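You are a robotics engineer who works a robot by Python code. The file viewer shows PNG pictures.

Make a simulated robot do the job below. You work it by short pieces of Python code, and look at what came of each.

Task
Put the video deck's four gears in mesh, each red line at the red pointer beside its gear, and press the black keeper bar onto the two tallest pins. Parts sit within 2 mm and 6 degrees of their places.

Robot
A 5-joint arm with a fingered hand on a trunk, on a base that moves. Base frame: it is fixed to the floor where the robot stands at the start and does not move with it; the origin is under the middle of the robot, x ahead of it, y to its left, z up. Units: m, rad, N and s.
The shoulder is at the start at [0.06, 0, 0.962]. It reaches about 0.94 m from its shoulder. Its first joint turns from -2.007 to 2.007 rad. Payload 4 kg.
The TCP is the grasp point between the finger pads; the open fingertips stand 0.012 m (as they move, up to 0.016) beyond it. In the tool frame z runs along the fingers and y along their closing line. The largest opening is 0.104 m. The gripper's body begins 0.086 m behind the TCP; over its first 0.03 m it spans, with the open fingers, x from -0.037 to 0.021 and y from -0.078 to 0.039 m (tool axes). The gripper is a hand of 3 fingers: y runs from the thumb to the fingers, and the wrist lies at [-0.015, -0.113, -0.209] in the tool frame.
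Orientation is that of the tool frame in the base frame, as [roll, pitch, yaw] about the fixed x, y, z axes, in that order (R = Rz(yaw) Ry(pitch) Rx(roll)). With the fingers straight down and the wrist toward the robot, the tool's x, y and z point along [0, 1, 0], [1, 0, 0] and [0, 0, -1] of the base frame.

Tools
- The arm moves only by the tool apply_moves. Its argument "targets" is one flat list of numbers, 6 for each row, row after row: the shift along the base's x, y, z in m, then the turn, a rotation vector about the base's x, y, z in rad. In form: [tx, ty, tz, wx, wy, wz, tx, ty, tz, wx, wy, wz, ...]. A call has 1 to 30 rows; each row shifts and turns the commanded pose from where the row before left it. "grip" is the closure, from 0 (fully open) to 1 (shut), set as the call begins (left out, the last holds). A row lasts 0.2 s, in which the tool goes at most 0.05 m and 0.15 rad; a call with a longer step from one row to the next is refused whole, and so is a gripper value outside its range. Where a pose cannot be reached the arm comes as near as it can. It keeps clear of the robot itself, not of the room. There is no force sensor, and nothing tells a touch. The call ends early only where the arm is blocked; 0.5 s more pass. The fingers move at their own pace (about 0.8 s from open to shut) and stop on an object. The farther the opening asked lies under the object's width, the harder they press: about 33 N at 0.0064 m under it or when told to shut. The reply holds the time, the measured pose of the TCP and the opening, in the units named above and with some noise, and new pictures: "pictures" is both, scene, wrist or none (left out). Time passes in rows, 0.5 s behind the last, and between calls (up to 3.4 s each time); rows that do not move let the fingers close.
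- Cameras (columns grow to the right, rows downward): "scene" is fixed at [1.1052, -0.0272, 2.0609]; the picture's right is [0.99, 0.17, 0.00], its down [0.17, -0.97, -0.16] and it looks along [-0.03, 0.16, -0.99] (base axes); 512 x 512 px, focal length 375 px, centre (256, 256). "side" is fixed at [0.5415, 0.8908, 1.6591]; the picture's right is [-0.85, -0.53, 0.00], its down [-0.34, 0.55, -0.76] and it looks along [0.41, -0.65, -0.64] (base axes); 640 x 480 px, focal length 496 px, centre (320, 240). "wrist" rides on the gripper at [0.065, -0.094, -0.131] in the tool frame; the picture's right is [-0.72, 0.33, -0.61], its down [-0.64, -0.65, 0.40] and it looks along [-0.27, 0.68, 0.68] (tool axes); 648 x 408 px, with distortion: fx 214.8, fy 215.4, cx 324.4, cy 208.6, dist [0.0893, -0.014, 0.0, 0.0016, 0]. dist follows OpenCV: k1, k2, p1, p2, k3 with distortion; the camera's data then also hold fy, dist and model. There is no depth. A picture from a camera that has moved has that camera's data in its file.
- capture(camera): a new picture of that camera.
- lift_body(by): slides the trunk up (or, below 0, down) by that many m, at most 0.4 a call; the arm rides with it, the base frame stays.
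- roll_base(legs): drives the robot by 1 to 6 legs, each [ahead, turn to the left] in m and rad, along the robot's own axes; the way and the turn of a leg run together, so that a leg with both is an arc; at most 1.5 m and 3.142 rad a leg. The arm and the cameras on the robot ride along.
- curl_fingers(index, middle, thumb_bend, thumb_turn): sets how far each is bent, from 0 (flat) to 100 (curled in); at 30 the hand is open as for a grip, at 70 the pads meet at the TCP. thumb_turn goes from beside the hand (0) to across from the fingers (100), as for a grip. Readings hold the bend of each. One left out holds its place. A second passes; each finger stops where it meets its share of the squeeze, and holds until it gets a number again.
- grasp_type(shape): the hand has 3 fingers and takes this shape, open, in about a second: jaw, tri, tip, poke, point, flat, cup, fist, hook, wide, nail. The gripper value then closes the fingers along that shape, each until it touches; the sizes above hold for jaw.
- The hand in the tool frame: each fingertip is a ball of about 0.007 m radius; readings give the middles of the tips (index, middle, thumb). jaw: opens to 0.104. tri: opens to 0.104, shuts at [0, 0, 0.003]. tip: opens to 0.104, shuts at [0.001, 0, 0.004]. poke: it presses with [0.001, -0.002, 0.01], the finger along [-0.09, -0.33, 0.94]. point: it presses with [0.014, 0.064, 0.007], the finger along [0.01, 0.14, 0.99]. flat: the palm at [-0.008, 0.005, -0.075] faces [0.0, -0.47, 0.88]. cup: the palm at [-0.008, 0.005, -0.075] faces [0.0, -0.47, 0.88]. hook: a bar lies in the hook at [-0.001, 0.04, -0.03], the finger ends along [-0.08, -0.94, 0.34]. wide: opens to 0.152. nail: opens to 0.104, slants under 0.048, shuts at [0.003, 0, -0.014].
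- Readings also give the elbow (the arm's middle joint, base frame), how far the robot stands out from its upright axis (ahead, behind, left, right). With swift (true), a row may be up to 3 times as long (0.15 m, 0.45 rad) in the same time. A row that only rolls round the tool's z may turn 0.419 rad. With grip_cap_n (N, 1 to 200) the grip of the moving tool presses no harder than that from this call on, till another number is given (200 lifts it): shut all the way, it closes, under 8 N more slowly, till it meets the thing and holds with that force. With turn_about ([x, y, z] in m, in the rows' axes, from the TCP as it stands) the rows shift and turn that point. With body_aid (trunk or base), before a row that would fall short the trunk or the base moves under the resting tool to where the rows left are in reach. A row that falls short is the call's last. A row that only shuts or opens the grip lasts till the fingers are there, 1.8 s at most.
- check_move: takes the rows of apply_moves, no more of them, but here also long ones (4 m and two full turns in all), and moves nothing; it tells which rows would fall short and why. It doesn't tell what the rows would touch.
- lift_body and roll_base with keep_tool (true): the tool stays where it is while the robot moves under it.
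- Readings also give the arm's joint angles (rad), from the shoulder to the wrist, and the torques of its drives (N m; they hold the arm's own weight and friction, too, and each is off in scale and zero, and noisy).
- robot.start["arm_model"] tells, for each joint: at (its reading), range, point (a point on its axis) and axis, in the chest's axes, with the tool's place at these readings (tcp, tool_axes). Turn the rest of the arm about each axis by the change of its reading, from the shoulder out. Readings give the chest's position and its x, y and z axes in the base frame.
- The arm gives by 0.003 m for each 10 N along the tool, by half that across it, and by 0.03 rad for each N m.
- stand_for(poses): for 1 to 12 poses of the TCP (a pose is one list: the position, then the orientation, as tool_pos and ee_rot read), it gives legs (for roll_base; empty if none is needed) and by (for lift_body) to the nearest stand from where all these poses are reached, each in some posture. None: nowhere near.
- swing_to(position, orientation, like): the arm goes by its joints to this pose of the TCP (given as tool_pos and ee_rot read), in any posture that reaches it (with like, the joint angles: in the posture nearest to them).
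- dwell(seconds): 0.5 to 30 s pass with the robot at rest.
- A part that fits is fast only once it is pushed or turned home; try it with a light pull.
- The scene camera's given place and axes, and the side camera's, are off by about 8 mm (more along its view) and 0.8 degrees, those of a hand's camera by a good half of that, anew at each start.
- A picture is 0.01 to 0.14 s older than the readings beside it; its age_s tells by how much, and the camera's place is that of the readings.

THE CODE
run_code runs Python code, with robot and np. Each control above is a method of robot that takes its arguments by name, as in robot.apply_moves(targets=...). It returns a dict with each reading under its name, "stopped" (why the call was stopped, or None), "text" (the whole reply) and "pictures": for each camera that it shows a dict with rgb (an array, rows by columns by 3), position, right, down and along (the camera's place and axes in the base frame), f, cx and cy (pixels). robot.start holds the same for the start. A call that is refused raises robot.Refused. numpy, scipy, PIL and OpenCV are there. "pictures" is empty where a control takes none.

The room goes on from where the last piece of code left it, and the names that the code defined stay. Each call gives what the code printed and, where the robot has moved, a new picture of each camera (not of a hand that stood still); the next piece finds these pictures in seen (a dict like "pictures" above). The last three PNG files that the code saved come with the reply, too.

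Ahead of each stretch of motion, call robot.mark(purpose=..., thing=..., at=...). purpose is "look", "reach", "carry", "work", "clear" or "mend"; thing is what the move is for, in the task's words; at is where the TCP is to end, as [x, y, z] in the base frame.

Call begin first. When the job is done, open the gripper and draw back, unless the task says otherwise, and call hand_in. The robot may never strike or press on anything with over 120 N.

Request:
begin()

```text
The code runs in /workdir/runs/start0.
t: 0.0
tool_pos: [0.5273, 0.009, 1.0934]
ee_rot: [3.142, 0.008, 1.568]
width: 0.1037
shape: jaw
bend: [30.0, 30.0, 30.0, 97.0]
fingertips: [[0.0057, 0.0579, 0.0033], [-0.0111, 0.058, 0.004], [-0.0001, -0.0589, 0.0017]]
joint angles: [0.012, -0.117, 0.0, 1.794, 0.0, 0.819, -0.01]
joint torques: [-0.81, -7.96, 0.19, -8.68, -0.09, -0.77, 0.02]
elbow: [0.057, -0.0007, 1.3047]
trunk travel left (down, up): [-0.475, 0.515]
robot x, y, heading: [-0.0027, -0.0002, -0.002]
stands out: [0.604, 0.286, 0.326, 0.326]
chest position: [0.0014, 0.0017, 0.9617]
chest axes: [[1.0, 0.0, 0.0], [0.0, 1.0, -0.0001], [0.0, 0.0001, 1.0]]
at 0 s; pictures: scene, wrist, side
```

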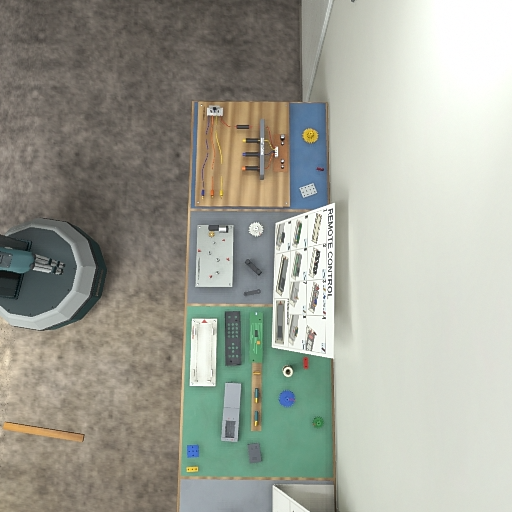

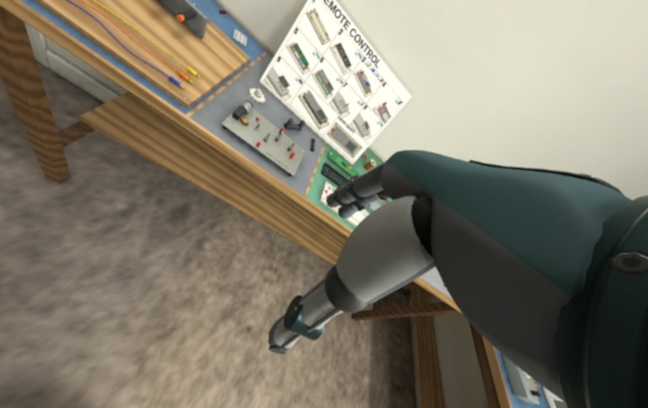

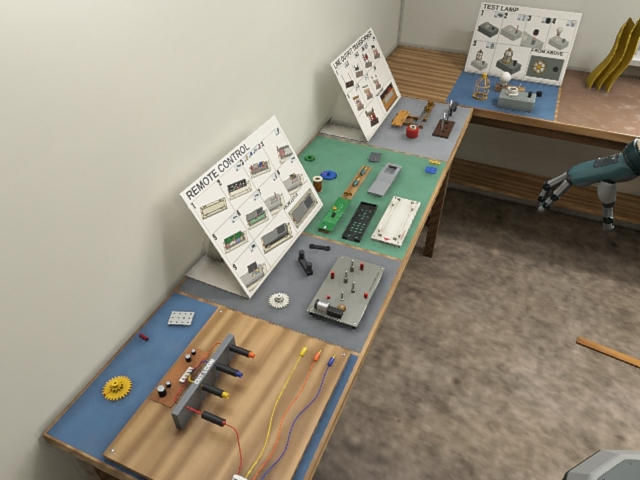

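```python
from PIL import Image
import cv2, json
print(robot.start.keys())
for k,v in robot.start.items():
    if k!='pictures': print(k, v)
for n,p in robot.start['pictures'].items():
    print(n,{k:(v if k!='rgb' else v.shape) for k,v in p.items()})
P=robot.start['pictures']
def crop(img,x0,y0,x1,y1,s,name):
    im=Image.fromarray(img[y0:y1,x0:x1]).resize(((x1-x0)*s,(y1-y0)*s),Image.LANCZOS); im.save(name)
crop(P['scene']['rgb'],180,195,300,315,8,'a.png')
crop(P['side']['rgb'],240,220,420,350,6,'b.png')
crop(P['wrist']['rgb'],190,60,350,200,6,'c.png')
```

```text
dict_keys(['stopped', 'text', 't', 'tool_pos', 'ee_rot', 'width', 'shape', 'bend', 'fingertips', 'joint angles', 'joint torques', 'elbow', 'trunk travel left (down, up)', 'robot x, y, heading', 'stands out', 'chest position', 'chest axes', 'pictures', 'arm_model'])
stopped None
text t: 0.0
tool_pos: [0.5273, 0.009, 1.0934]
ee_rot: [3.142, 0.008, 1.568]
width: 0.1037
shape: jaw
bend: [30.0, 30.0, 30.0, 97.0]
fingertips: [[0.0057, 0.0579, 0.0033], [-0.0111, 0.058, 0.004], [-0.0001, -0.0589, 0.0017]]
joint angles: [0.012, -0.117, 0.0, 1.794, 0.0, 0.819, -0.01]
joint torques: [-0.81, -7.96, 0.19, -8.68, -0.09, -0.77, 0.02]
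elbow: [0.057, -0.0007, 1.3047]
trunk travel left (down, up): [-0.475, 0.515]
robot x, y, heading: [-0.0027, -0.0002, -0.002]
stands out: [0.604, 0.286, 0.326, 0.326]
chest position: [0.0014, 0.0017, 0.9617]
chest axes: [[1.0, 0.0, 0.0], [0.0, 1.0, -0.0001], [0.0, 0.0001, 1.0]]
t 0.0
tool_pos [0.5273, 0.009, 1.0934]
ee_rot [3.142, 0.008, 1.568]
width 0.1037
shape jaw
bend [30.0, 30.0, 30.0, 97.0]
fingertips [[0.0057, 0.0579, 0.0033], [-0.0111, 0.058, 0.004], [-0.0001, -0.0589, 0.0017]]
joint angles [0.012, -0.117, 0.0, 1.794, 0.0, 0.819, -0.01]
joint torques [-0.81, -7.96, 0.19, -8.68, -0.09, -0.77, 0.02]
elbow [0.057, -0.0007, 1.3047]
trunk travel left (down, up) [-0.475, 0.515]
robot x, y, heading [-0.0027, -0.0002, -0.002]
stands out [0.604, 0.286, 0.326, 0.326]
chest position [0.0014, 0.0017, 0.9617]
chest axes [[1.0, 0.0, 0.0], [0.0, 1.0, -0.0001], [0.0, 0.0001, 1.0]]
arm_model {'at': [0.01239, -0.11729, 0.0, 1.7942, 0.0, 0.81873, -0.01012], 'range': [[-1.95477, 1.95477], [-0.31416, 2.70526], [0.0, 0.0], [0.03491, 2.56563], [0.0, 0.0], [-2.00713, 2.00713], [-3.00197, 3.00197]], 'point': [[0.06, -0.0001, -0.0999], [0.06, -0.0001, 0.0001], [0.0481, 0.0001, 0.1012], [0.0574, -0.0001, 0.3415], [0.1742, -0.0015, 0.3666], [0.414, -0.0045, 0.341], [0.4561, -0.005, 0.2851]], 'axis': [[0.0, 0.0001, -1.0], [0.0124, 0.9999, 0.0001], [0.0, 0.0, 0.0], [0.0124, 0.9999, 0.0001], [0.0, 0.0, 0.0], [0.0124, 0.9999, 0.0001], [0.6018, -0.0074, -0.7986]], 'slides': [False, False, False, False, False, False, False], 'tcp': [0.5275, 0.0088, 0.1317], 'tool_axes': [[0.0043, 1.0, -0.0061], [1.0, -0.0043, 0.0], [0.0, -0.0061, -1.0]]}
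scene {'position': array([ 1.1052, -0.0272,  2.0609]), 'right': array([0.9858, 0.1679, 0.    ]), 'down': array([ 0.1657, -0.9729, -0.161 ]), 'along': array([-0.027 ,  0.1587, -0.987 ]), 'f': 375.0, 'cx': 256.0, 'cy': 256.0, 'age_s': 0.118, 'rgb': (512, 512, 3)}
wrist {'position': array([0.4348, 0.0749, 1.2247]), 'right': array([ 0.3225, -0.7158,  0.6193]), 'down': array([-0.6557, -0.6408, -0.3993]), 'along': array([ 0.6827, -0.2773, -0.6761]), 'f': 214.8, 'cx': 324.4, 'cy': 208.6, 'fy': 215.4, 'dist': array([ 0.0893, -0.014 ,  0.    ,  0.0016,  0.    ]), 'model': 'radial', 'age_s': 0.119, 'rgb': (408, 648, 3)}
side {'position': array([0.5415, 0.8908, 1.6591]), 'right': array([-0.8478, -0.5304,  0.    ]), 'down': array([-0.3419,  0.5466, -0.7644]), 'along': array([ 0.4054, -0.6481, -0.6447]), 'f': 495.8, 'cx': 320.0, 'cy': 240.0, 'age_s': 0.108, 'rgb': (480, 640, 3)}
at 0 s; pictures: a.png, b.png, c.png
```

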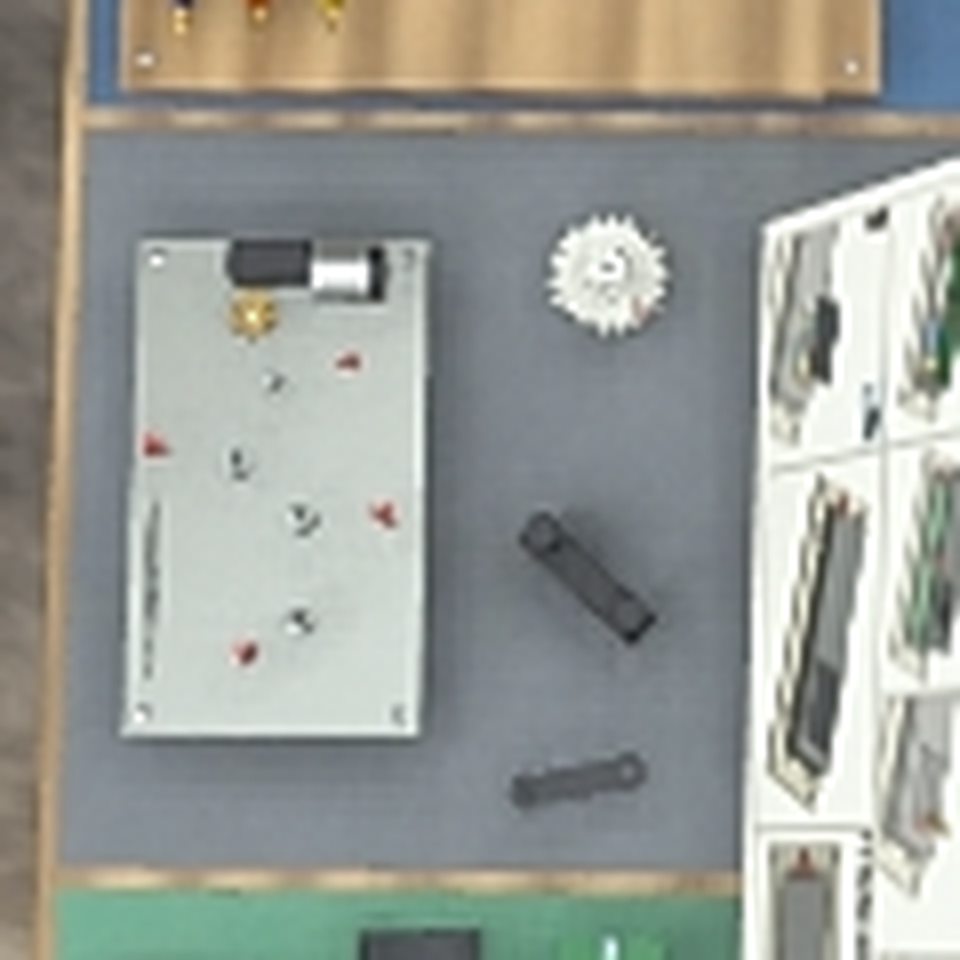

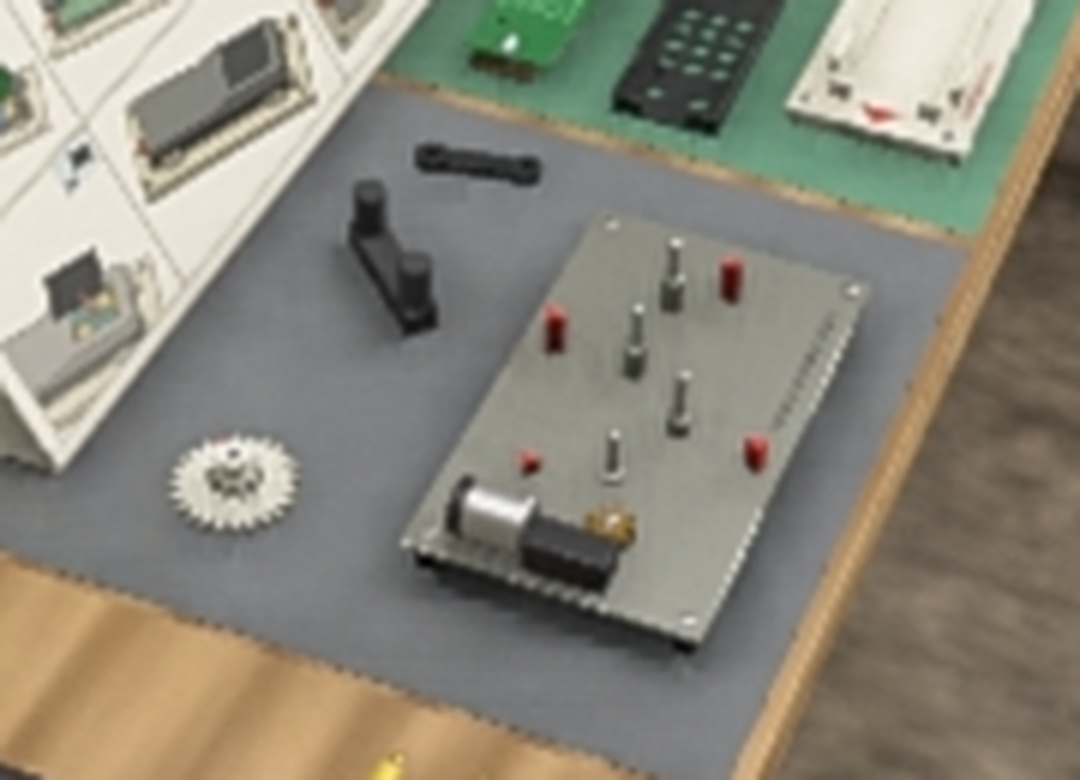

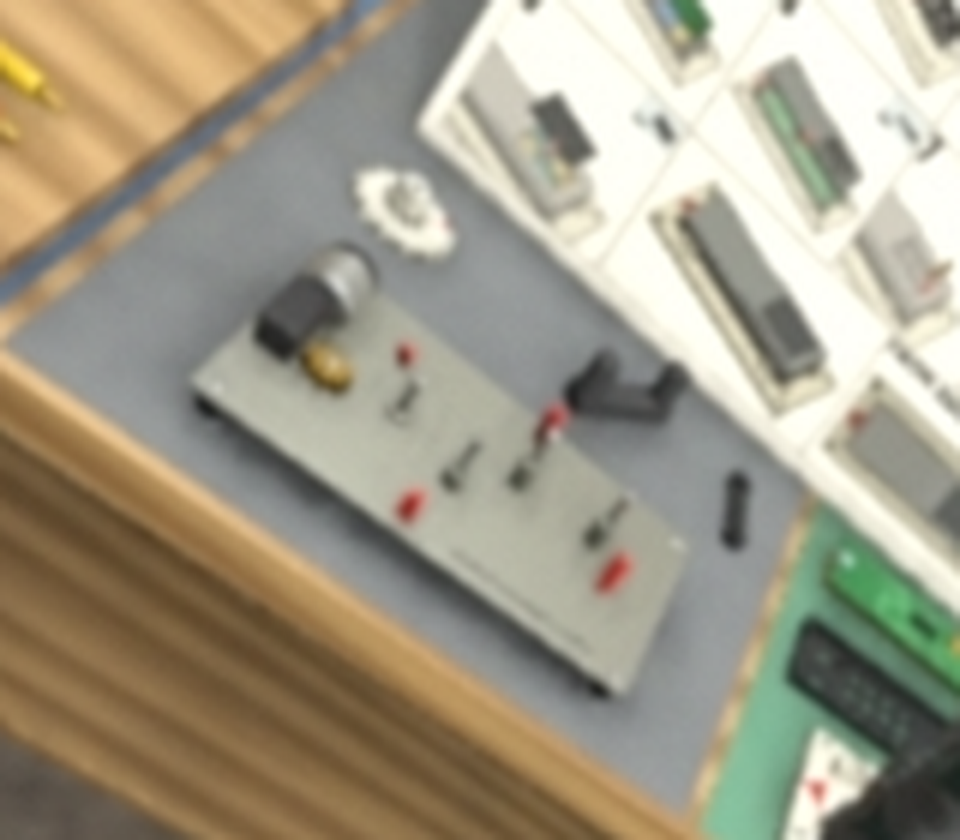

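```python
crop(P['scene']['rgb'],170,90,350,300,5,'a.png')
crop(P['scene']['rgb'],170,290,350,500,5,'b.png')
crop(P['side']['rgb'],30,100,460,480,3,'c.png')
```

```text
at 0 s; pictures: a.png, b.png, c.png
```

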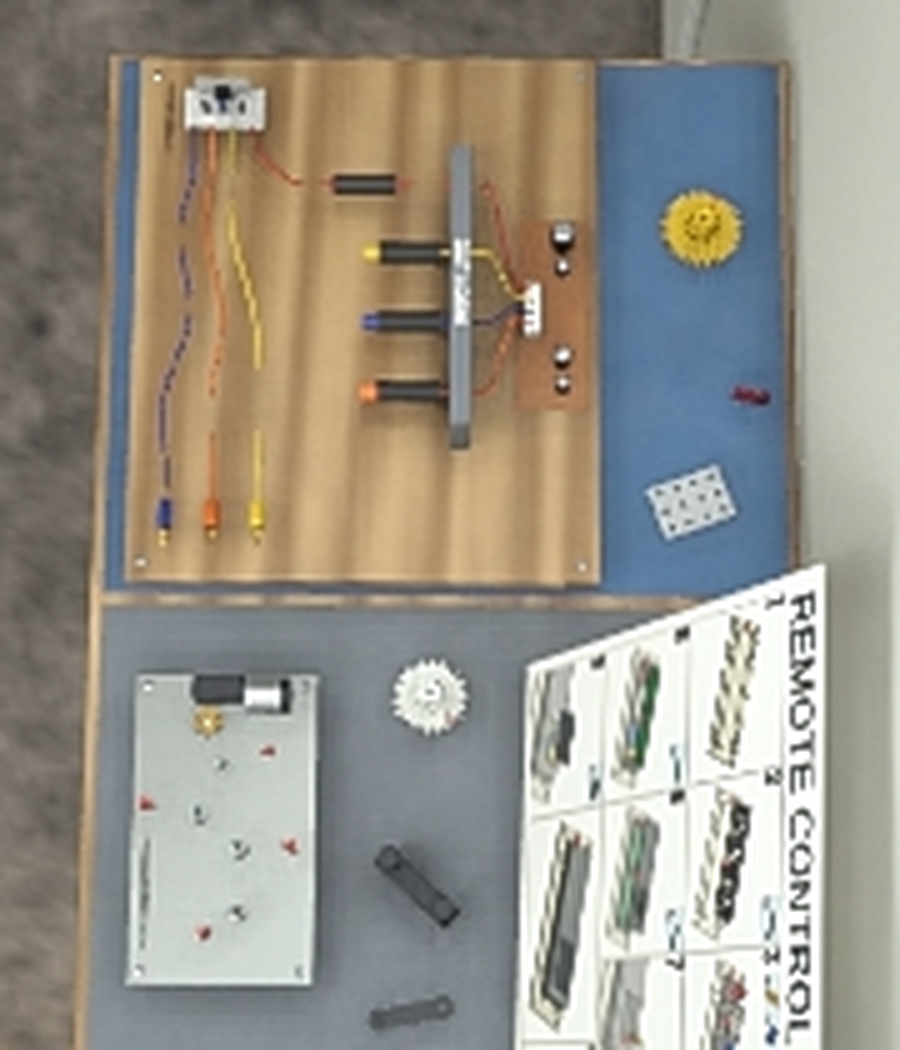

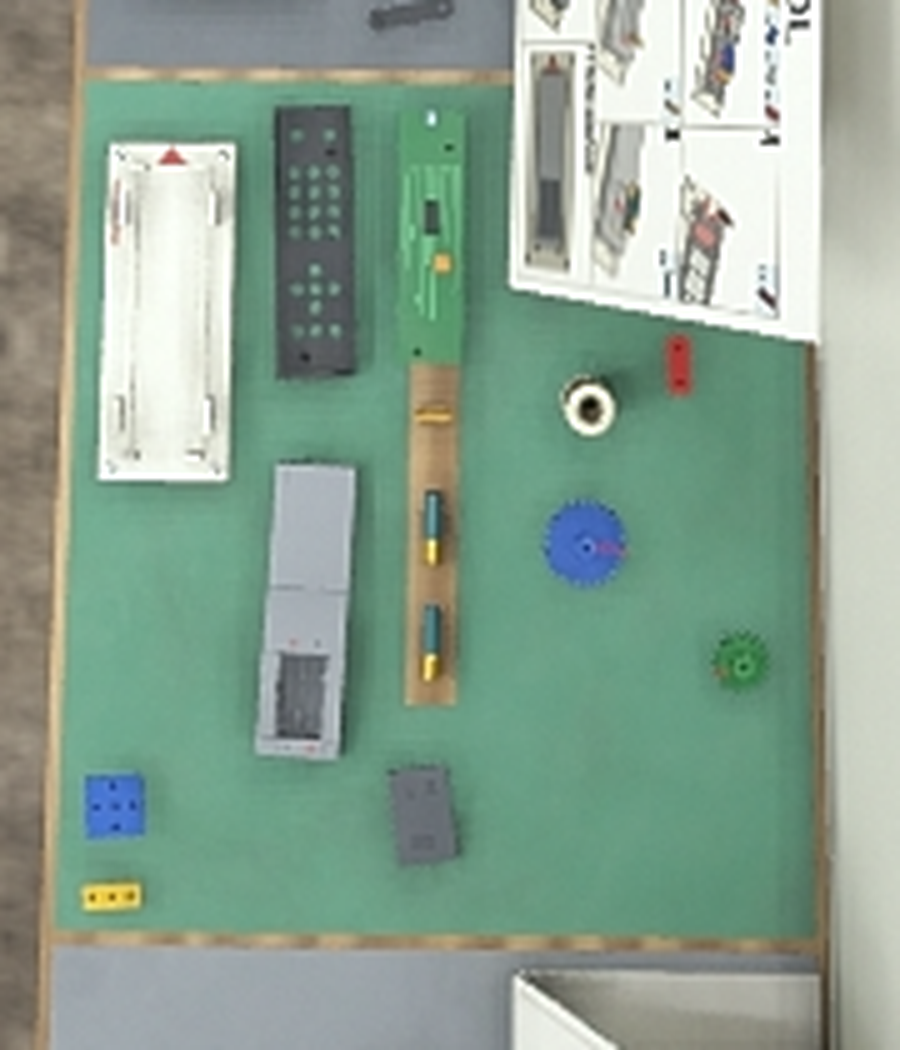

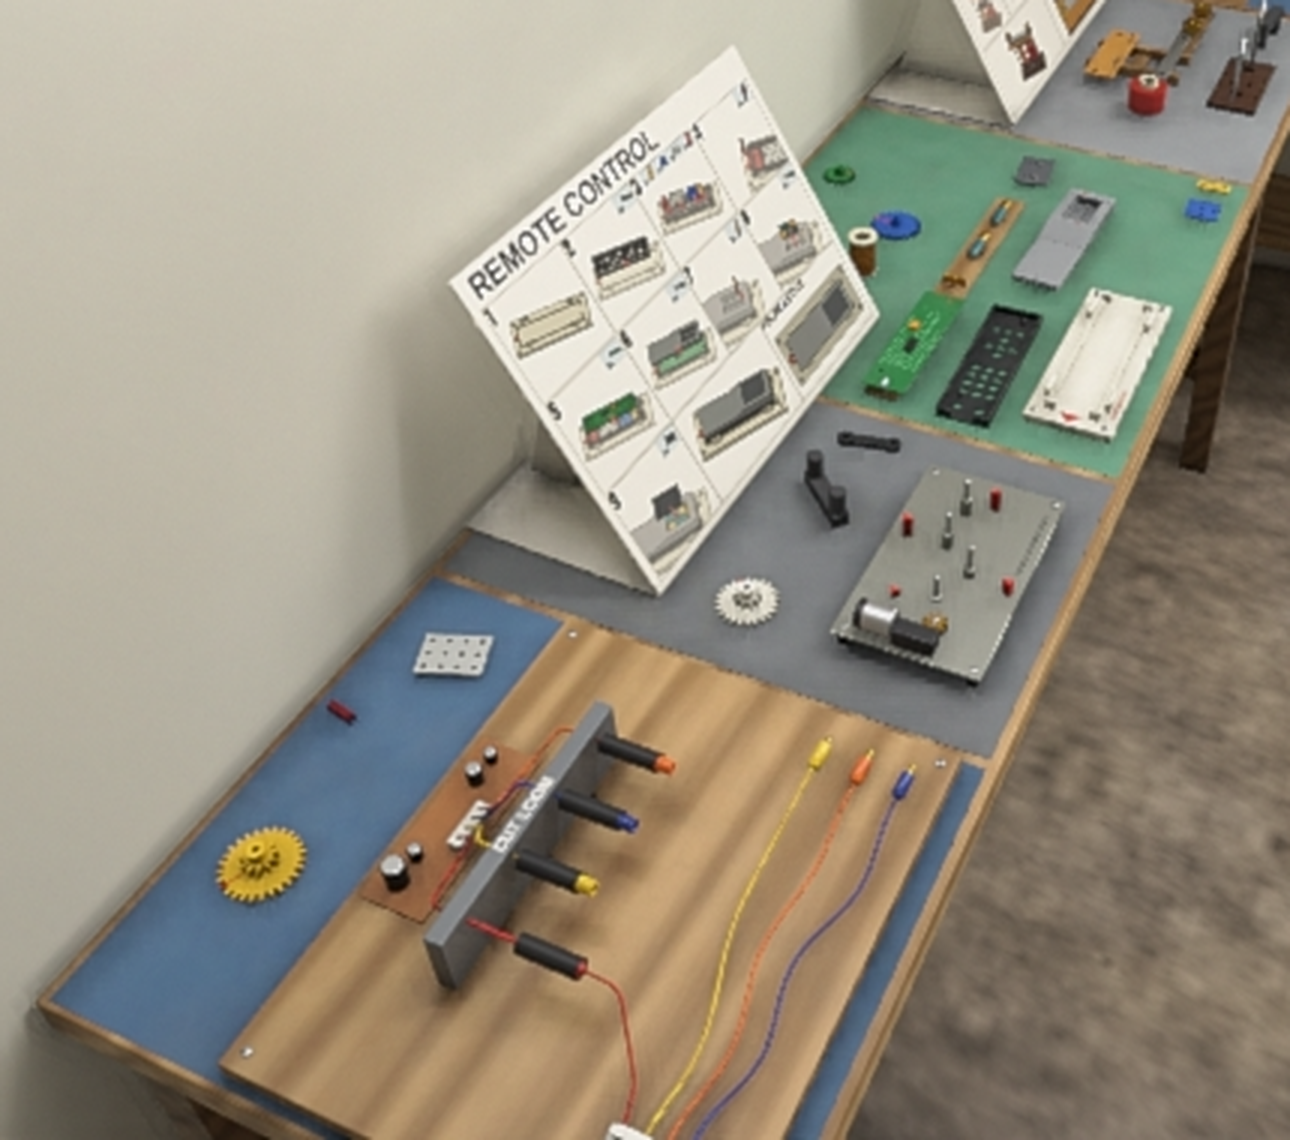

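```python
import time
def cap_avg(cam,n=8):
    ims=[];rs=[]
    for i in range(n):
        r=robot.capture(camera=cam); ims.append(r['pictures'][cam]['rgb'].astype(float)); rs.append(r)
    p=dict(r['pictures'][cam]); p['rgb']=np.clip(np.mean(ims,0)+.5,0,255).astype(np.uint8); p['f32']=np.mean(ims,0)
    return p,rs,ims
t0=time.time()
S0,rs,ims=cap_avg('scene',10)
print(time.time()-t0, np.std(ims,0).mean(), rs[-1]['text'])
D0,rs2,ims=cap_avg('side',10); print(np.std(ims,0).mean())
W0,rs3,ims=cap_avg('wrist',10); print(np.std(ims,0).mean())
for r in rs3: print(r.get('tool_pos'),r.get('ee_rot'),r.get('robot x, y, heading'),r['pictures']['wrist']['position'],r['pictures']['wrist']['along'])
```

```text
3.6866791248321533 0.7275298486396403 taken
0.7063975609903287
5.128685570452148
None None None [0.4348 0.0749 1.2247] [ 0.6827 -0.2773 -0.6761]
None None None [0.4348 0.0749 1.2247] [ 0.6827 -0.2773 -0.6761]
None None None [0.4348 0.0749 1.2247] [ 0.6827 -0.2773 -0.6761]
None None None [0.4348 0.0749 1.2247] [ 0.6827 -0.2773 -0.6761]
None None None [0.4348 0.0749 1.2247] [ 0.6827 -0.2773 -0.6761]
None None None [0.4348 0.0749 1.2247] [ 0.6827 -0.2773 -0.6761]
None None None [0.4348 0.0749 1.2247] [ 0.6827 -0.2773 -0.6761]
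None None None [0.4348 0.0749 1.2247] [ 0.6827 -0.2773 -0.6761]
None None None [0.4348 0.0749 1.2247] [ 0.6827 -0.2773 -0.6761]
None None None [0.4348 0.0749 1.2247] [ 0.6827 -0.2773 -0.6761]
at 0 s; pictures: none, as the robot has not moved
```

```python
from PIL import ImageDraw
from scipy.spatial.transform import Rotation as Rot
from scipy.optimize import least_squares
def zoom(p,cx,cy,h,s,grid=True,gain=1.0,marks=None):
    img=p['f32'] if 'f32' in p else p['rgb'].astype(float)
    x0=int(round(cx))-h;y0=int(round(cy))-h
    M=np.array([[s,0,(-x0+0.5)*s-0.5],[0,s,(-y0+0.5)*s-0.5]],float)
    o=cv2.warpAffine(img.astype(np.float32),M,(2*h*s,2*h*s),flags=cv2.INTER_CUBIC)
    im=Image.fromarray(np.clip(o*gain,0,255).astype(np.uint8)); d=ImageDraw.Draw(im)
    if grid:
        st=5 if h<=25 else (10 if h<=70 else 20)
        for x in range(x0,x0+2*h):
            if x%st==0: X=(x-x0+0.5)*s; d.line([X,0,X,6],fill=(255,0,255)); d.text((X+2,6),str(x),fill=(255,0,255))
        for y in range(y0,y0+2*h):
            if y%st==0: Y=(y-y0+0.5)*s; d.line([0,Y,6,Y],fill=(255,0,255)); d.text((8,Y-4),str(y),fill=(255,0,255))
    if marks is not None:
        for m in marks:
            X=(m[0]-x0+0.5)*s-0.5;Y=(m[1]-y0+0.5)*s-0.5
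            d.ellipse([X-1.5,Y-1.5,X+1.5,Y+1.5],fill=(0,255,255) if len(m)<3 else m[2])
    return im
def tile(ims,nc,name):
    w=max(i.size[0] for i in ims);h=max(i.size[1] for i in ims);nr=(len(ims)+nc-1)//nc
    o=Image.new('RGB',(w*nc,h*nr))
    for k,i in enumerate(ims): o.paste(i,((k%nc)*w,(k//nc)*h))
    o.save(name)
tile([zoom(S0,256,229,14,16),zoom(S0,310,135,14,16),zoom(S0,287,398,14,16),zoom(S0,318,422,14,16),zoom(S0,252,292,14,16),zoom(S0,253,267,14,16)],3,'a.png')
tile([zoom(D0,279,300,20,11),zoom(D0,117,388,20,11),zoom(D0,329,175,14,16),zoom(D0,309,158,14,16),zoom(D0,319,247,14,16),zoom(D0,305,262,20,11)],3,'b.png')
tile([zoom(S0,214,256,36,11),zoom(D0,346,291,44,9)],2,'c.png')
```

```text
at 0 s; pictures: a.png, b.png, c.png
```

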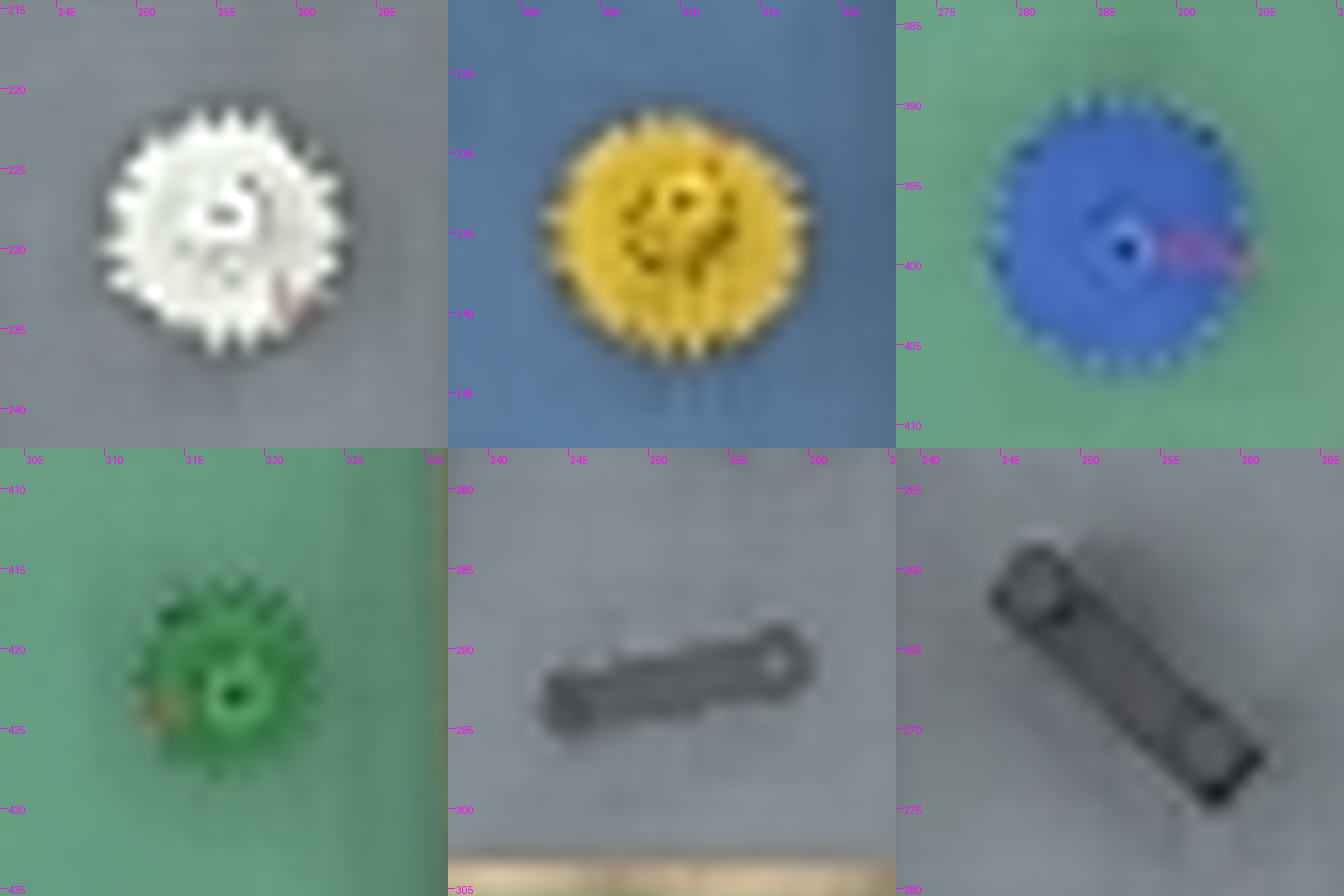

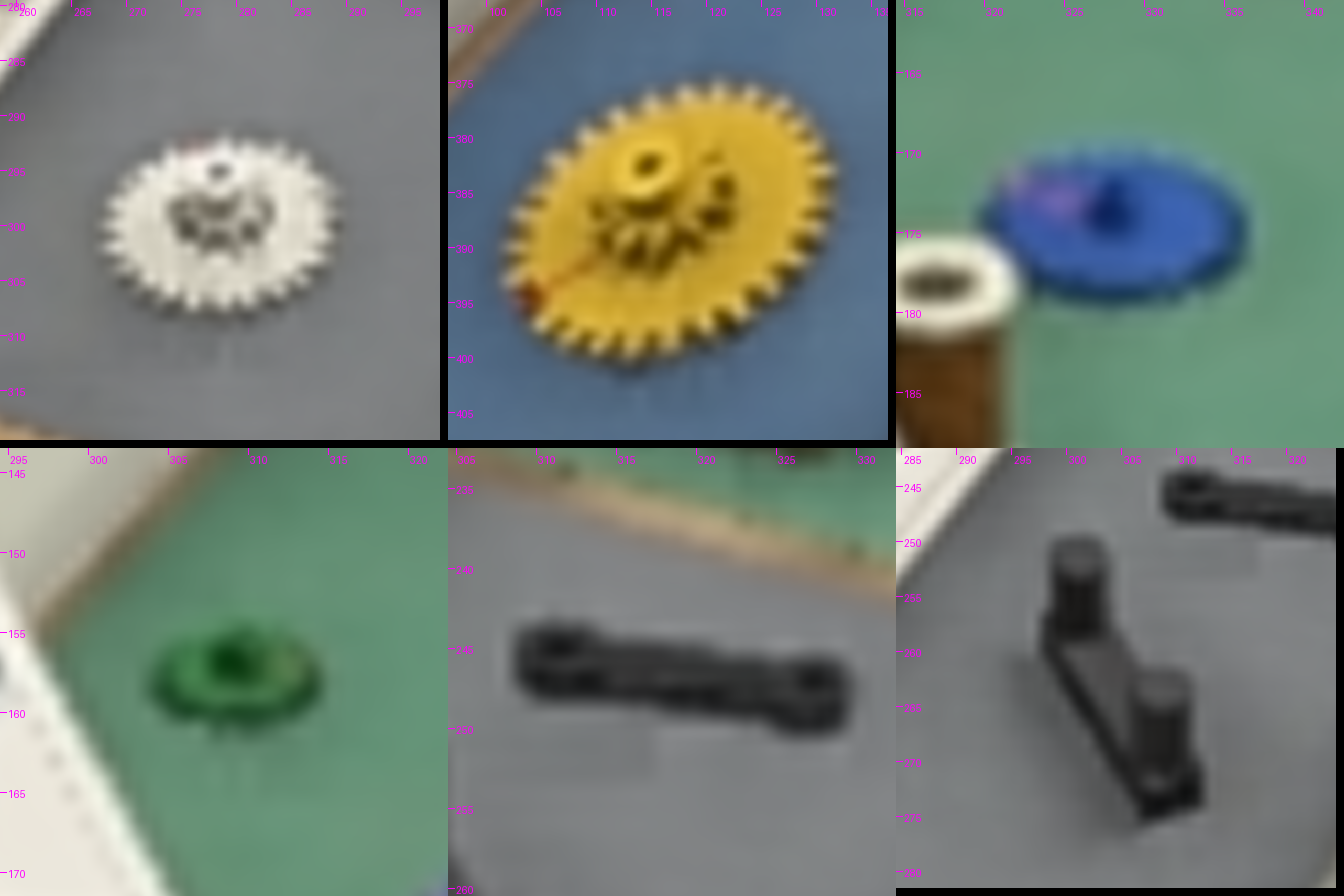

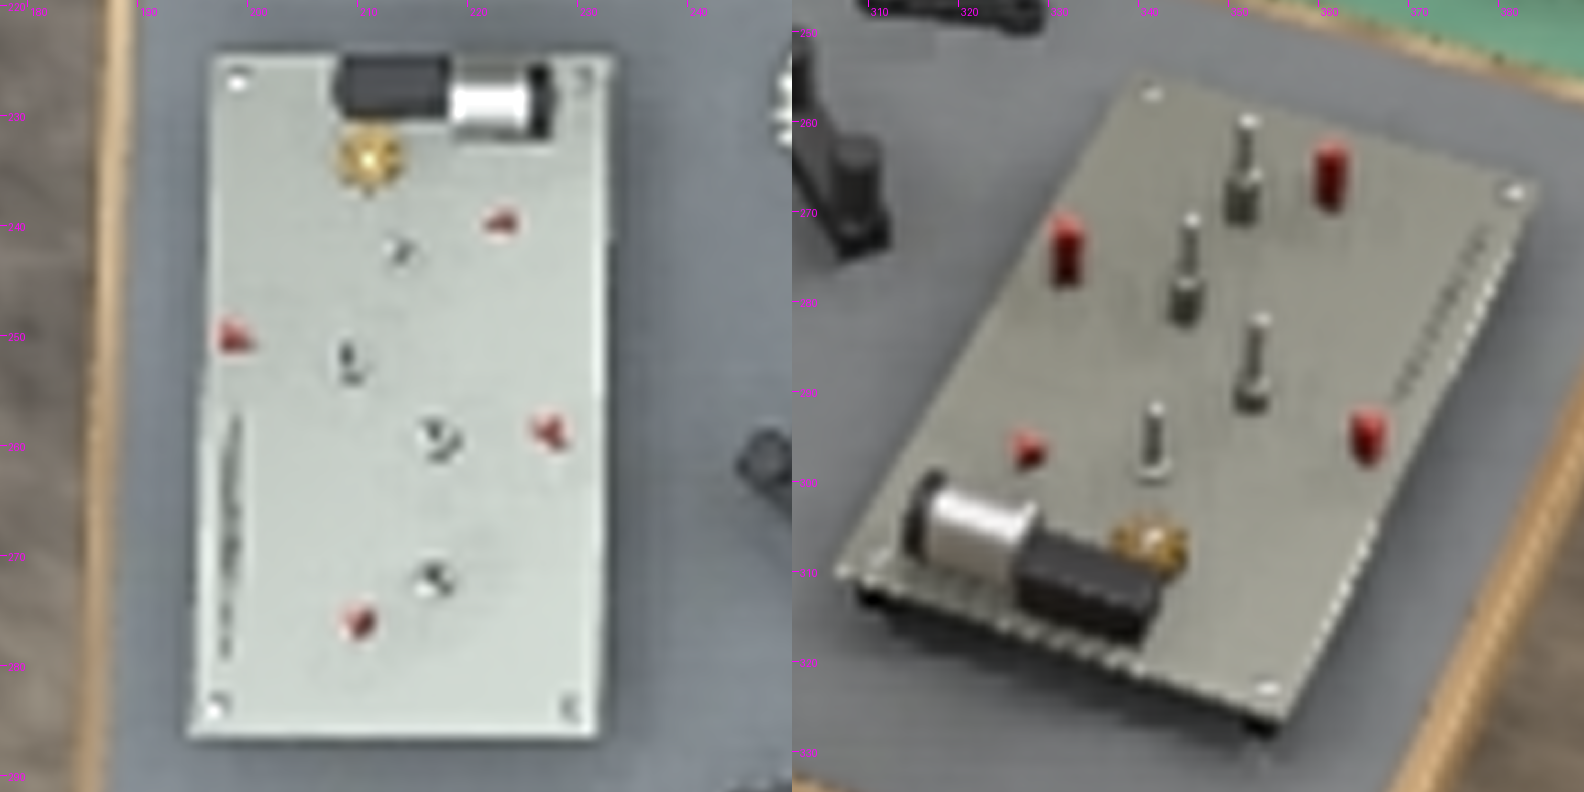

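```python
def camR(p): return np.array([p['right'],p['down'],p['along']],float)
def orth(R):
    U,_,Vt=np.linalg.svd(R); return U@Vt
def proj(p,X):
    X=np.atleast_2d(np.asarray(X,float)); q=(X-p['position'])@camR(p).T
    x=q[:,0]/q[:,2];y=q[:,1]/q[:,2]
    if 'dist' in p:
        k1,k2,p1,p2,k3=p['dist'];r2=x*x+y*y;g=1+k1*r2+k2*r2*r2+k3*r2**3
        x,y=x*g+2*p1*x*y+p2*(r2+2*x*x),y*g+p1*(r2+2*y*y)+2*p2*x*y
    return np.c_[p['f']*x+p['cx'],p.get('fy',p['f'])*y+p['cy']]
def ray(p,uv):
    uv=np.atleast_2d(np.asarray(uv,float))
    xd=(uv[:,0]-p['cx'])/p['f'];yd=(uv[:,1]-p['cy'])/p.get('fy',p['f']);x=xd.copy();y=yd.copy()
    if 'dist' in p:
        k1,k2,p1,p2,k3=p['dist']
        for i in range(30):
            r2=x*x+y*y;g=1+k1*r2+k2*r2*r2+k3*r2**3
            x,y=(xd-2*p1*x*y-p2*(r2+2*x*x))/g,(yd-p1*(r2+2*y*y)-2*p2*x*y)/g
    d=np.c_[x,y,np.ones_like(x)]@camR(p); return d/np.linalg.norm(d,axis=1)[:,None]
def onz(p,uv,z):
    d=ray(p,uv); t=(z-p['position'][2])/d[:,2]; return (p['position']+d*t[:,None]).squeeze()
def tri(obs):
    A=np.zeros((3,3));b=np.zeros(3)
    for p,uv in obs:
        d=ray(p,uv)[0];M=np.eye(3)-np.outer(d,d);A+=M;b+=M@p['position']
    X=np.linalg.solve(A,b); return X,[ (proj(p,X)[0]-uv).round(2) for p,uv in obs]
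C={'sNW':((199.1,226.8),(354.3,322.9)),'sNE':((230.5,226.6),(311.5,308.3)),'sSW':((197.0,283.9),(381.7,267.7)),'sSE':((229.6,283.9),(341.5,256.8)),
'pinion':((211.0,234.0),(341.4,306.3)),'white':((255.5,227.8),(278.5,295.0)),'yellow':((310.1,133.0),(114.8,382.4)),'blue':((286.9,399.0),(328.0,172.5)),'green':((318.1,422.9),(309.0,156.0)),
'kW':((245.0,293.5),(327.3,247.0)),'kE':((258.0,291.0),(311.2,244.8))}
np.set_printoptions(precision=4,suppress=True,linewidth=160)
for k,(a,b) in C.items(): print(k,*tri([(S0,a),(D0,b)]))
tile([zoom(W0,265,130,60,9)],1,'a.png')
Image.fromarray(W0['rgb']).resize((1296,816),Image.LANCZOS).save('b.png')
```

```text
sNW [0.8608 0.2401 0.8109] [array([-0.42,  0.17]), array([-0.68, -0.02])]
sNE [0.9651 0.2571 0.8134] [array([-0.99,  0.42]), array([-1.59, -0.06])]
sSW [0.8905 0.0468 0.8091] [array([-0.62,  0.21]), array([-0.85,  0.01])]
sSE [0.9971 0.0646 0.8084] [array([-0.87,  0.34]), array([-1.2 , -0.02])]
pinion [0.9065 0.2201 0.8197] [array([-0.6 ,  0.24]), array([-0.95, -0.02])]
white [1.0503 0.2662 0.8178] [array([-0.94,  0.44]), array([-1.5, -0.1])]
yellow [1.1814 0.6318 0.8263] [array([-1.38,  1.02]), array([-3.12, -0.34])]
blue [ 1.2422 -0.2684  0.8   ] [array([-1.42,  0.57]), array([-1.51, -0.03])]
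green [ 1.3511 -0.3237  0.799 ] [array([-1.51,  0.62]), array([-1.52, -0.08])]
kW [1.0531 0.0423 0.7994] [array([-0.84,  0.34]), array([-1.13, -0.03])]
kE [1.0944 0.0576 0.7995] [array([-0.94,  0.4 ]), array([-1.27, -0.06])]
at 0 s; pictures: a.png, b.png
```

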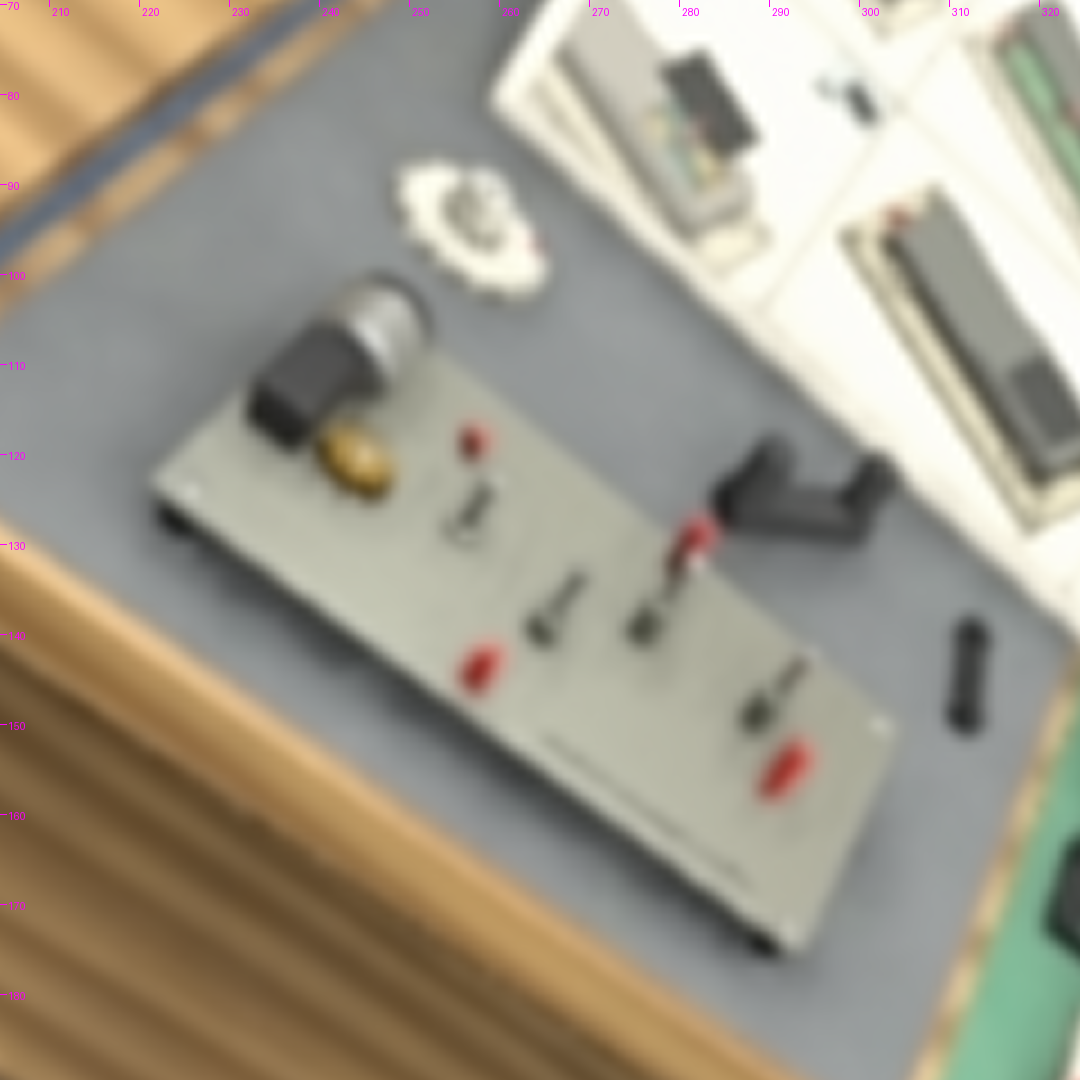

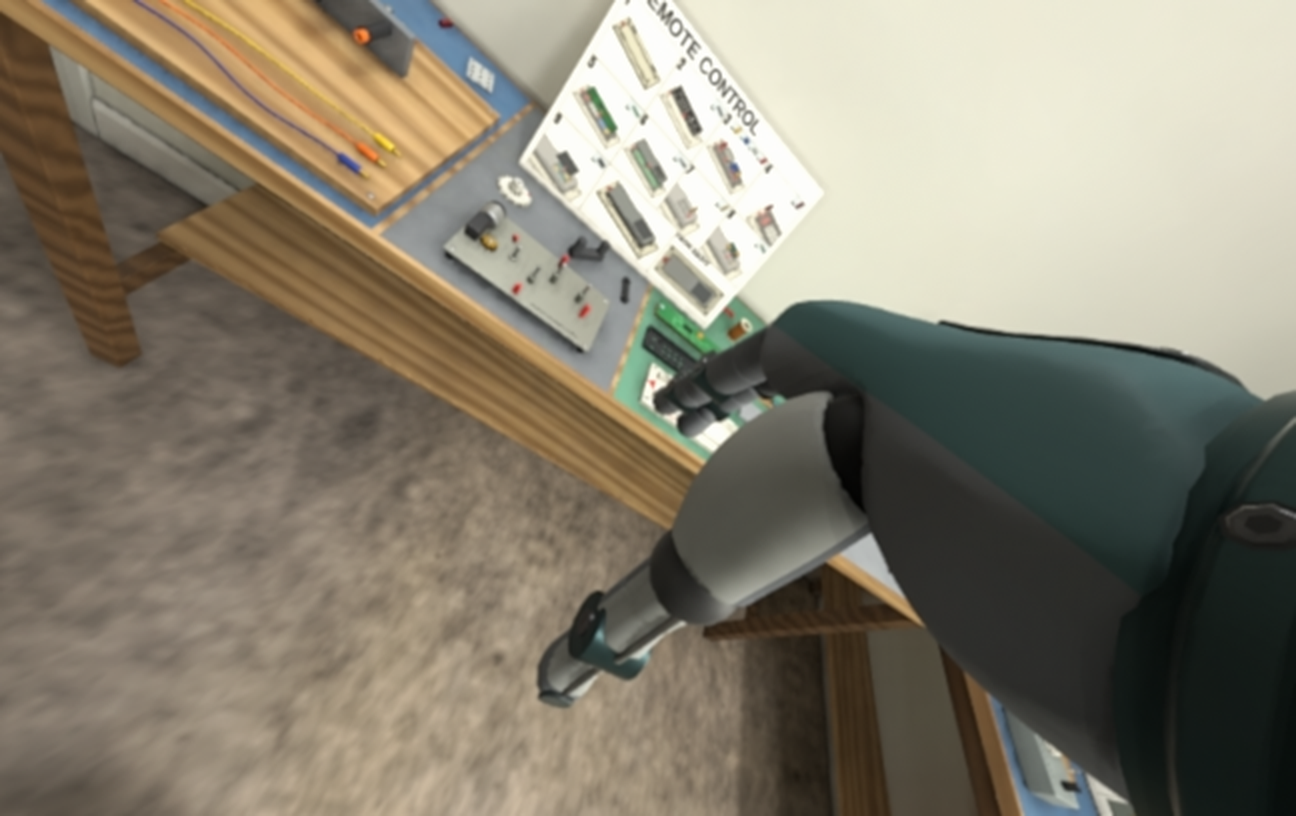

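```python
def corr(p,dv):
    q=dict(p); q['position']=np.asarray(p['position'])+dv[:3]
    R=orth(camR(p))@Rot.from_rotvec(dv[3:6]).as_matrix().T
    q['right'],q['down'],q['along']=R; return q
wz=lambda X,Y:(X/9+204.5,Y/9+69.5)
CW={'sNW':wz(191,490),'sSE':wz(879,723),'sSW':wz(789,925),'pinion':wz(357,457),'white':wz(483,185),'kW':wz(966,712),'kE':wz(971,630)}
names=list(C)
X0=np.array([tri([(S0,C[k][0]),(D0,C[k][1])])[0] for k in names])
def res(x):
    s=corr(S0,x[:6]);d=corr(D0,x[6:12]);w=corr(W0,x[12:18]);X=x[18:].reshape(-1,3);r=[]
    for i,k in enumerate(names):
        r+=list((proj(s,X[i])[0]-C[k][0])/.3)+list((proj(d,X[i])[0]-C[k][1])/.3)
        if k in CW: r+=list((proj(w,X[i])[0]-CW[k])/.4)
    r+=list(x[:3]/.006)+list(x[3:6]/.009)+list(x[6:9]/.006)+list(x[9:12]/.009)+list(x[12:15]/.003)+list(x[15:18]/.005)
    r+=list((X[:4,2]-X[:4,2].mean())/.0003)
    r+=[(X[5,2]-X[6,2])/.002,(X[7,2]-X[8,2])/.002,(X[9,2]-X[10,2])/.0003]
    return np.array(r)
o=least_squares(res,np.r_[np.zeros(18),X0.ravel()]);x=o.x
print(o.cost,x[:18].reshape(3,6))
Sc=corr(S0,x[:6]);Dc=corr(D0,x[6:12]);Wc=corr(W0,x[12:18]);XX=dict(zip(names,x[18:].reshape(-1,3)))
for k in names: print(k,XX[k])
zp=XX['sNW'][2]-0.001
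pinsS=[(213.7,242.2),(209.5,252.7),(217.3,259.5),(216.8,272.5)]
pinsD=[(341.6,298.9),(352.5,291.4),(345.2,281.5),(351.4,270.5)]
tipsD=[(341.9,292.1),(353.6,281.9),(345.9,270.8),(352.2,259.8)]
ptS=[(223.2,239.7),(198.8,250.3),(227.4,258.8),(210.2,276.0)]
ptD=[(327.8,297.4),(365.4,297.3),(332.1,277.7),(361.4,269.1)]
for i in range(4):
    a=onz(Sc,pinsS[i],zp+.005);b=onz(Dc,pinsD[i],zp)
    pa=onz(Sc,ptS[i],zp+.008);pb=onz(Dc,ptD[i],zp)
    zs=np.linspace(zp,zp+.05,101);e=[np.linalg.norm(proj(Dc,[b[0],b[1],z])[0]-tipsD[i]) for z in zs]
    print(i+1,a,b,'tip z',zs[np.argmin(e)],'pointer',np.degrees(np.arctan2(*(pa-a)[1::-1])),np.linalg.norm((pa-a)[:2]),np.degrees(np.arctan2(*(pb-b)[1::-1])),np.linalg.norm((pb-b)[:2]))
zt=0.795
def ang(v): return np.degrees(np.arctan2(v[1],v[0]))
for k,uvS,uvD in [('white',(259.6,233.5),(276.5,292.8)),('yellow',(312.7,129.3),(104.0,394.6)),('blue',(293.5,399.5),(322,172.2)),('green',(313.3,423.8),(312.8,156.8))]:
    print(k,ang(onz(Sc,uvS,zt+.005)-XX[k]),ang(onz(Dc,uvD,zt+.005)-XX[k]))
print('keeper',ang(XX['kE']-XX['kW']),np.linalg.norm(XX['kE']-XX['kW']))
print('edge',onz(Sc,[(191.5,101),(186.5,256),(178,480),(328,102),(336,480)],zt))
print('poster bottom',onz(Sc,[(275,223),(272,347)],zt), 'top',tri([(Sc,(334.5,203)),(Dc,(180,193.5))]),tri([(Sc,(333.5,358)),(Dc,(274.5,115))]))
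```

```text
7.498445706498666 [[ 0.0008 -0.0004 -0.0061 -0.0108 -0.0004 -0.0004]
 [-0.0029  0.0042  0.0031 -0.0022  0.0059  0.0065]
 [ 0.0005 -0.0009  0.0008  0.0019 -0.0027 -0.0038]]
sNW [0.8626 0.2289 0.7954]
sNE [0.9681 0.246  0.7955]
sSW [0.8929 0.0343 0.7955]
sSE [1.0004 0.0528 0.7954]
pinion [0.9086 0.2095 0.8043]
white [1.0543 0.2564 0.8007]
yellow [1.1879 0.6281 0.8018]
blue [ 1.2485 -0.2819  0.7879]
green [ 1.3586 -0.3372  0.7871]
kW [1.0573 0.0301 0.7851]
kE [1.0988 0.0462 0.7851]
1 [0.9223 0.1832 0.7994] [0.9246 0.1809 0.7944] tip z 0.8173839008925182 pointer 23.582884401975313 0.03350402535117205 24.295774434193394 0.033089434206222096
2 [0.9149 0.1452 0.7994] [0.9149 0.1454 0.7944] tip z 0.8268839008925182 pointer 177.48975985183878 0.036843265733786705 179.5740100225074 0.03550309810002836
3 [0.9453 0.1267 0.7994] [0.9467 0.1258 0.7944] tip z 0.8308839008925182 pointer 12.89401283333562 0.034425040426688404 10.161364891944839 0.03466516243452961
4 [0.9517 0.083  0.7994] [0.9532 0.0834 0.7944] tip z 0.8308839008925182 pointer -141.1086739660343 0.024777678837553746 -135.92546645959933 0.026171074732167107
white -45.24599798319799 -23.23429788195115
yellow 66.61450907257495 95.952848649782
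blue 13.30225547275674 73.58003610298209
green -172.63946410797828 148.16920779287122
keeper 21.13904490735961 0.044536726670141503
edge [[ 0.7463  0.6826  0.795 ]
 [ 0.8393  0.1216  0.795 ]
 [ 0.9509 -0.5756  0.795 ]
 [ 1.2349  0.7612  0.795 ]
 [ 1.436  -0.4928  0.795 ]]
poster bottom [[ 1.1175  0.2854  0.795 ]
 [ 1.1744 -0.1275  0.795 ]] top (array([1.2687, 0.3072, 1.0424]), [array([-0.41,  0.25]), array([-0.61, -0.12])]) (array([ 1.323 , -0.1098,  1.041 ]), [array([-0.72,  0.32]), array([-0.74, -0.09])])
at 0 s; pictures: none, as the robot has not moved
```

```python
TH=np.radians(9.4); eu=np.array([np.cos(TH),np.sin(TH),0]); ev=np.array([-np.sin(TH),np.cos(TH),0]); U0=0.847
def T(X):
    X=np.asarray(X,float); return np.stack([X@eu-U0,X@ev,X[...,2]],-1)
def B(u,v,z=0): return (u+U0)*eu+v*ev+np.array([0,0,z])
print('edge',T(onz(Sc,[(191.5,101),(186.5,256),(178,480),(328,102),(336,480)],0.78)))
print('stick',tri([(Sc,(83.5,438)),(Dc,(577,341))]), T(onz(Sc,[(83.5,434),(83.5,442),(3,426)],0.005)))
print('leg foot L',T(onz(Wc,[(45,175),(55,183),(69,180)],0)))
print('leg foot R (side)',T(onz(Dc,[(423,256),(432,258)],0)))
print('wall foot',T(onz(Sc,[(302,5),(302,95),(309,98)],0)))
for z in (0.15,0.2,0.25,0.3): print('shelf',z,T(onz(Wc,[(81,118),(200,189),(330,260)],z)).round(3).tolist())
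circ=lambda r,z:[tuple(q) for q in proj(Sc,[[r*np.cos(a),r*np.sin(a),z] for a in np.linspace(0,2*np.pi,90)])]
tile([zoom(S0,60,272,64,7,marks=circ(.326,.05)+[m+((255,255,0),) for m in circ(.286,.05)]),zoom(S0,290,70,64,7)],2,'a.png')
tile([zoom(D0,440,200,100,5)],1,'b.png')
```

```text
edge [[-0.0021  0.5606  0.78  ]
 [-0.002  -0.0149  0.78  ]
 [-0.0058 -0.7293  0.78  ]
 [ 0.4987  0.5583  0.78  ]
 [ 0.4922 -0.7269  0.78  ]]
stick (array([ 0.3243, -0.8125, -0.0134]), [array([-0.52,  0.16]), array([-0.65,  0.08])]) [[-0.6506 -0.8286  0.005 ]
 [-0.6477 -0.8674  0.005 ]
 [-1.0704 -0.7915  0.005 ]]
leg foot L [[0.0492 0.5382 0.    ]
 [0.0363 0.5001 0.    ]
 [0.0688 0.4831 0.    ]]
leg foot R (side) [[ 0.067  -1.1094  0.    ]
 [ 0.0221 -1.1126  0.    ]]
wall foot [[0.5126 1.6724 0.    ]
 [0.5041 1.0714 0.    ]
 [0.5453 1.0523 0.    ]]
shelf 0.15 [[0.254, 0.565, 0.15], [0.23, 0.099, 0.15], [0.244, -0.754, 0.15]]
shelf 0.2 [[0.223, 0.539, 0.2], [0.201, 0.095, 0.2], [0.214, -0.719, 0.2]]
shelf 0.25 [[0.193, 0.513, 0.25], [0.171, 0.09, 0.25], [0.183, -0.684, 0.25]]
shelf 0.3 [[0.162, 0.487, 0.3], [0.142, 0.086, 0.3], [0.153, -0.648, 0.3]]
at 0 s; pictures: a.png, b.png
```

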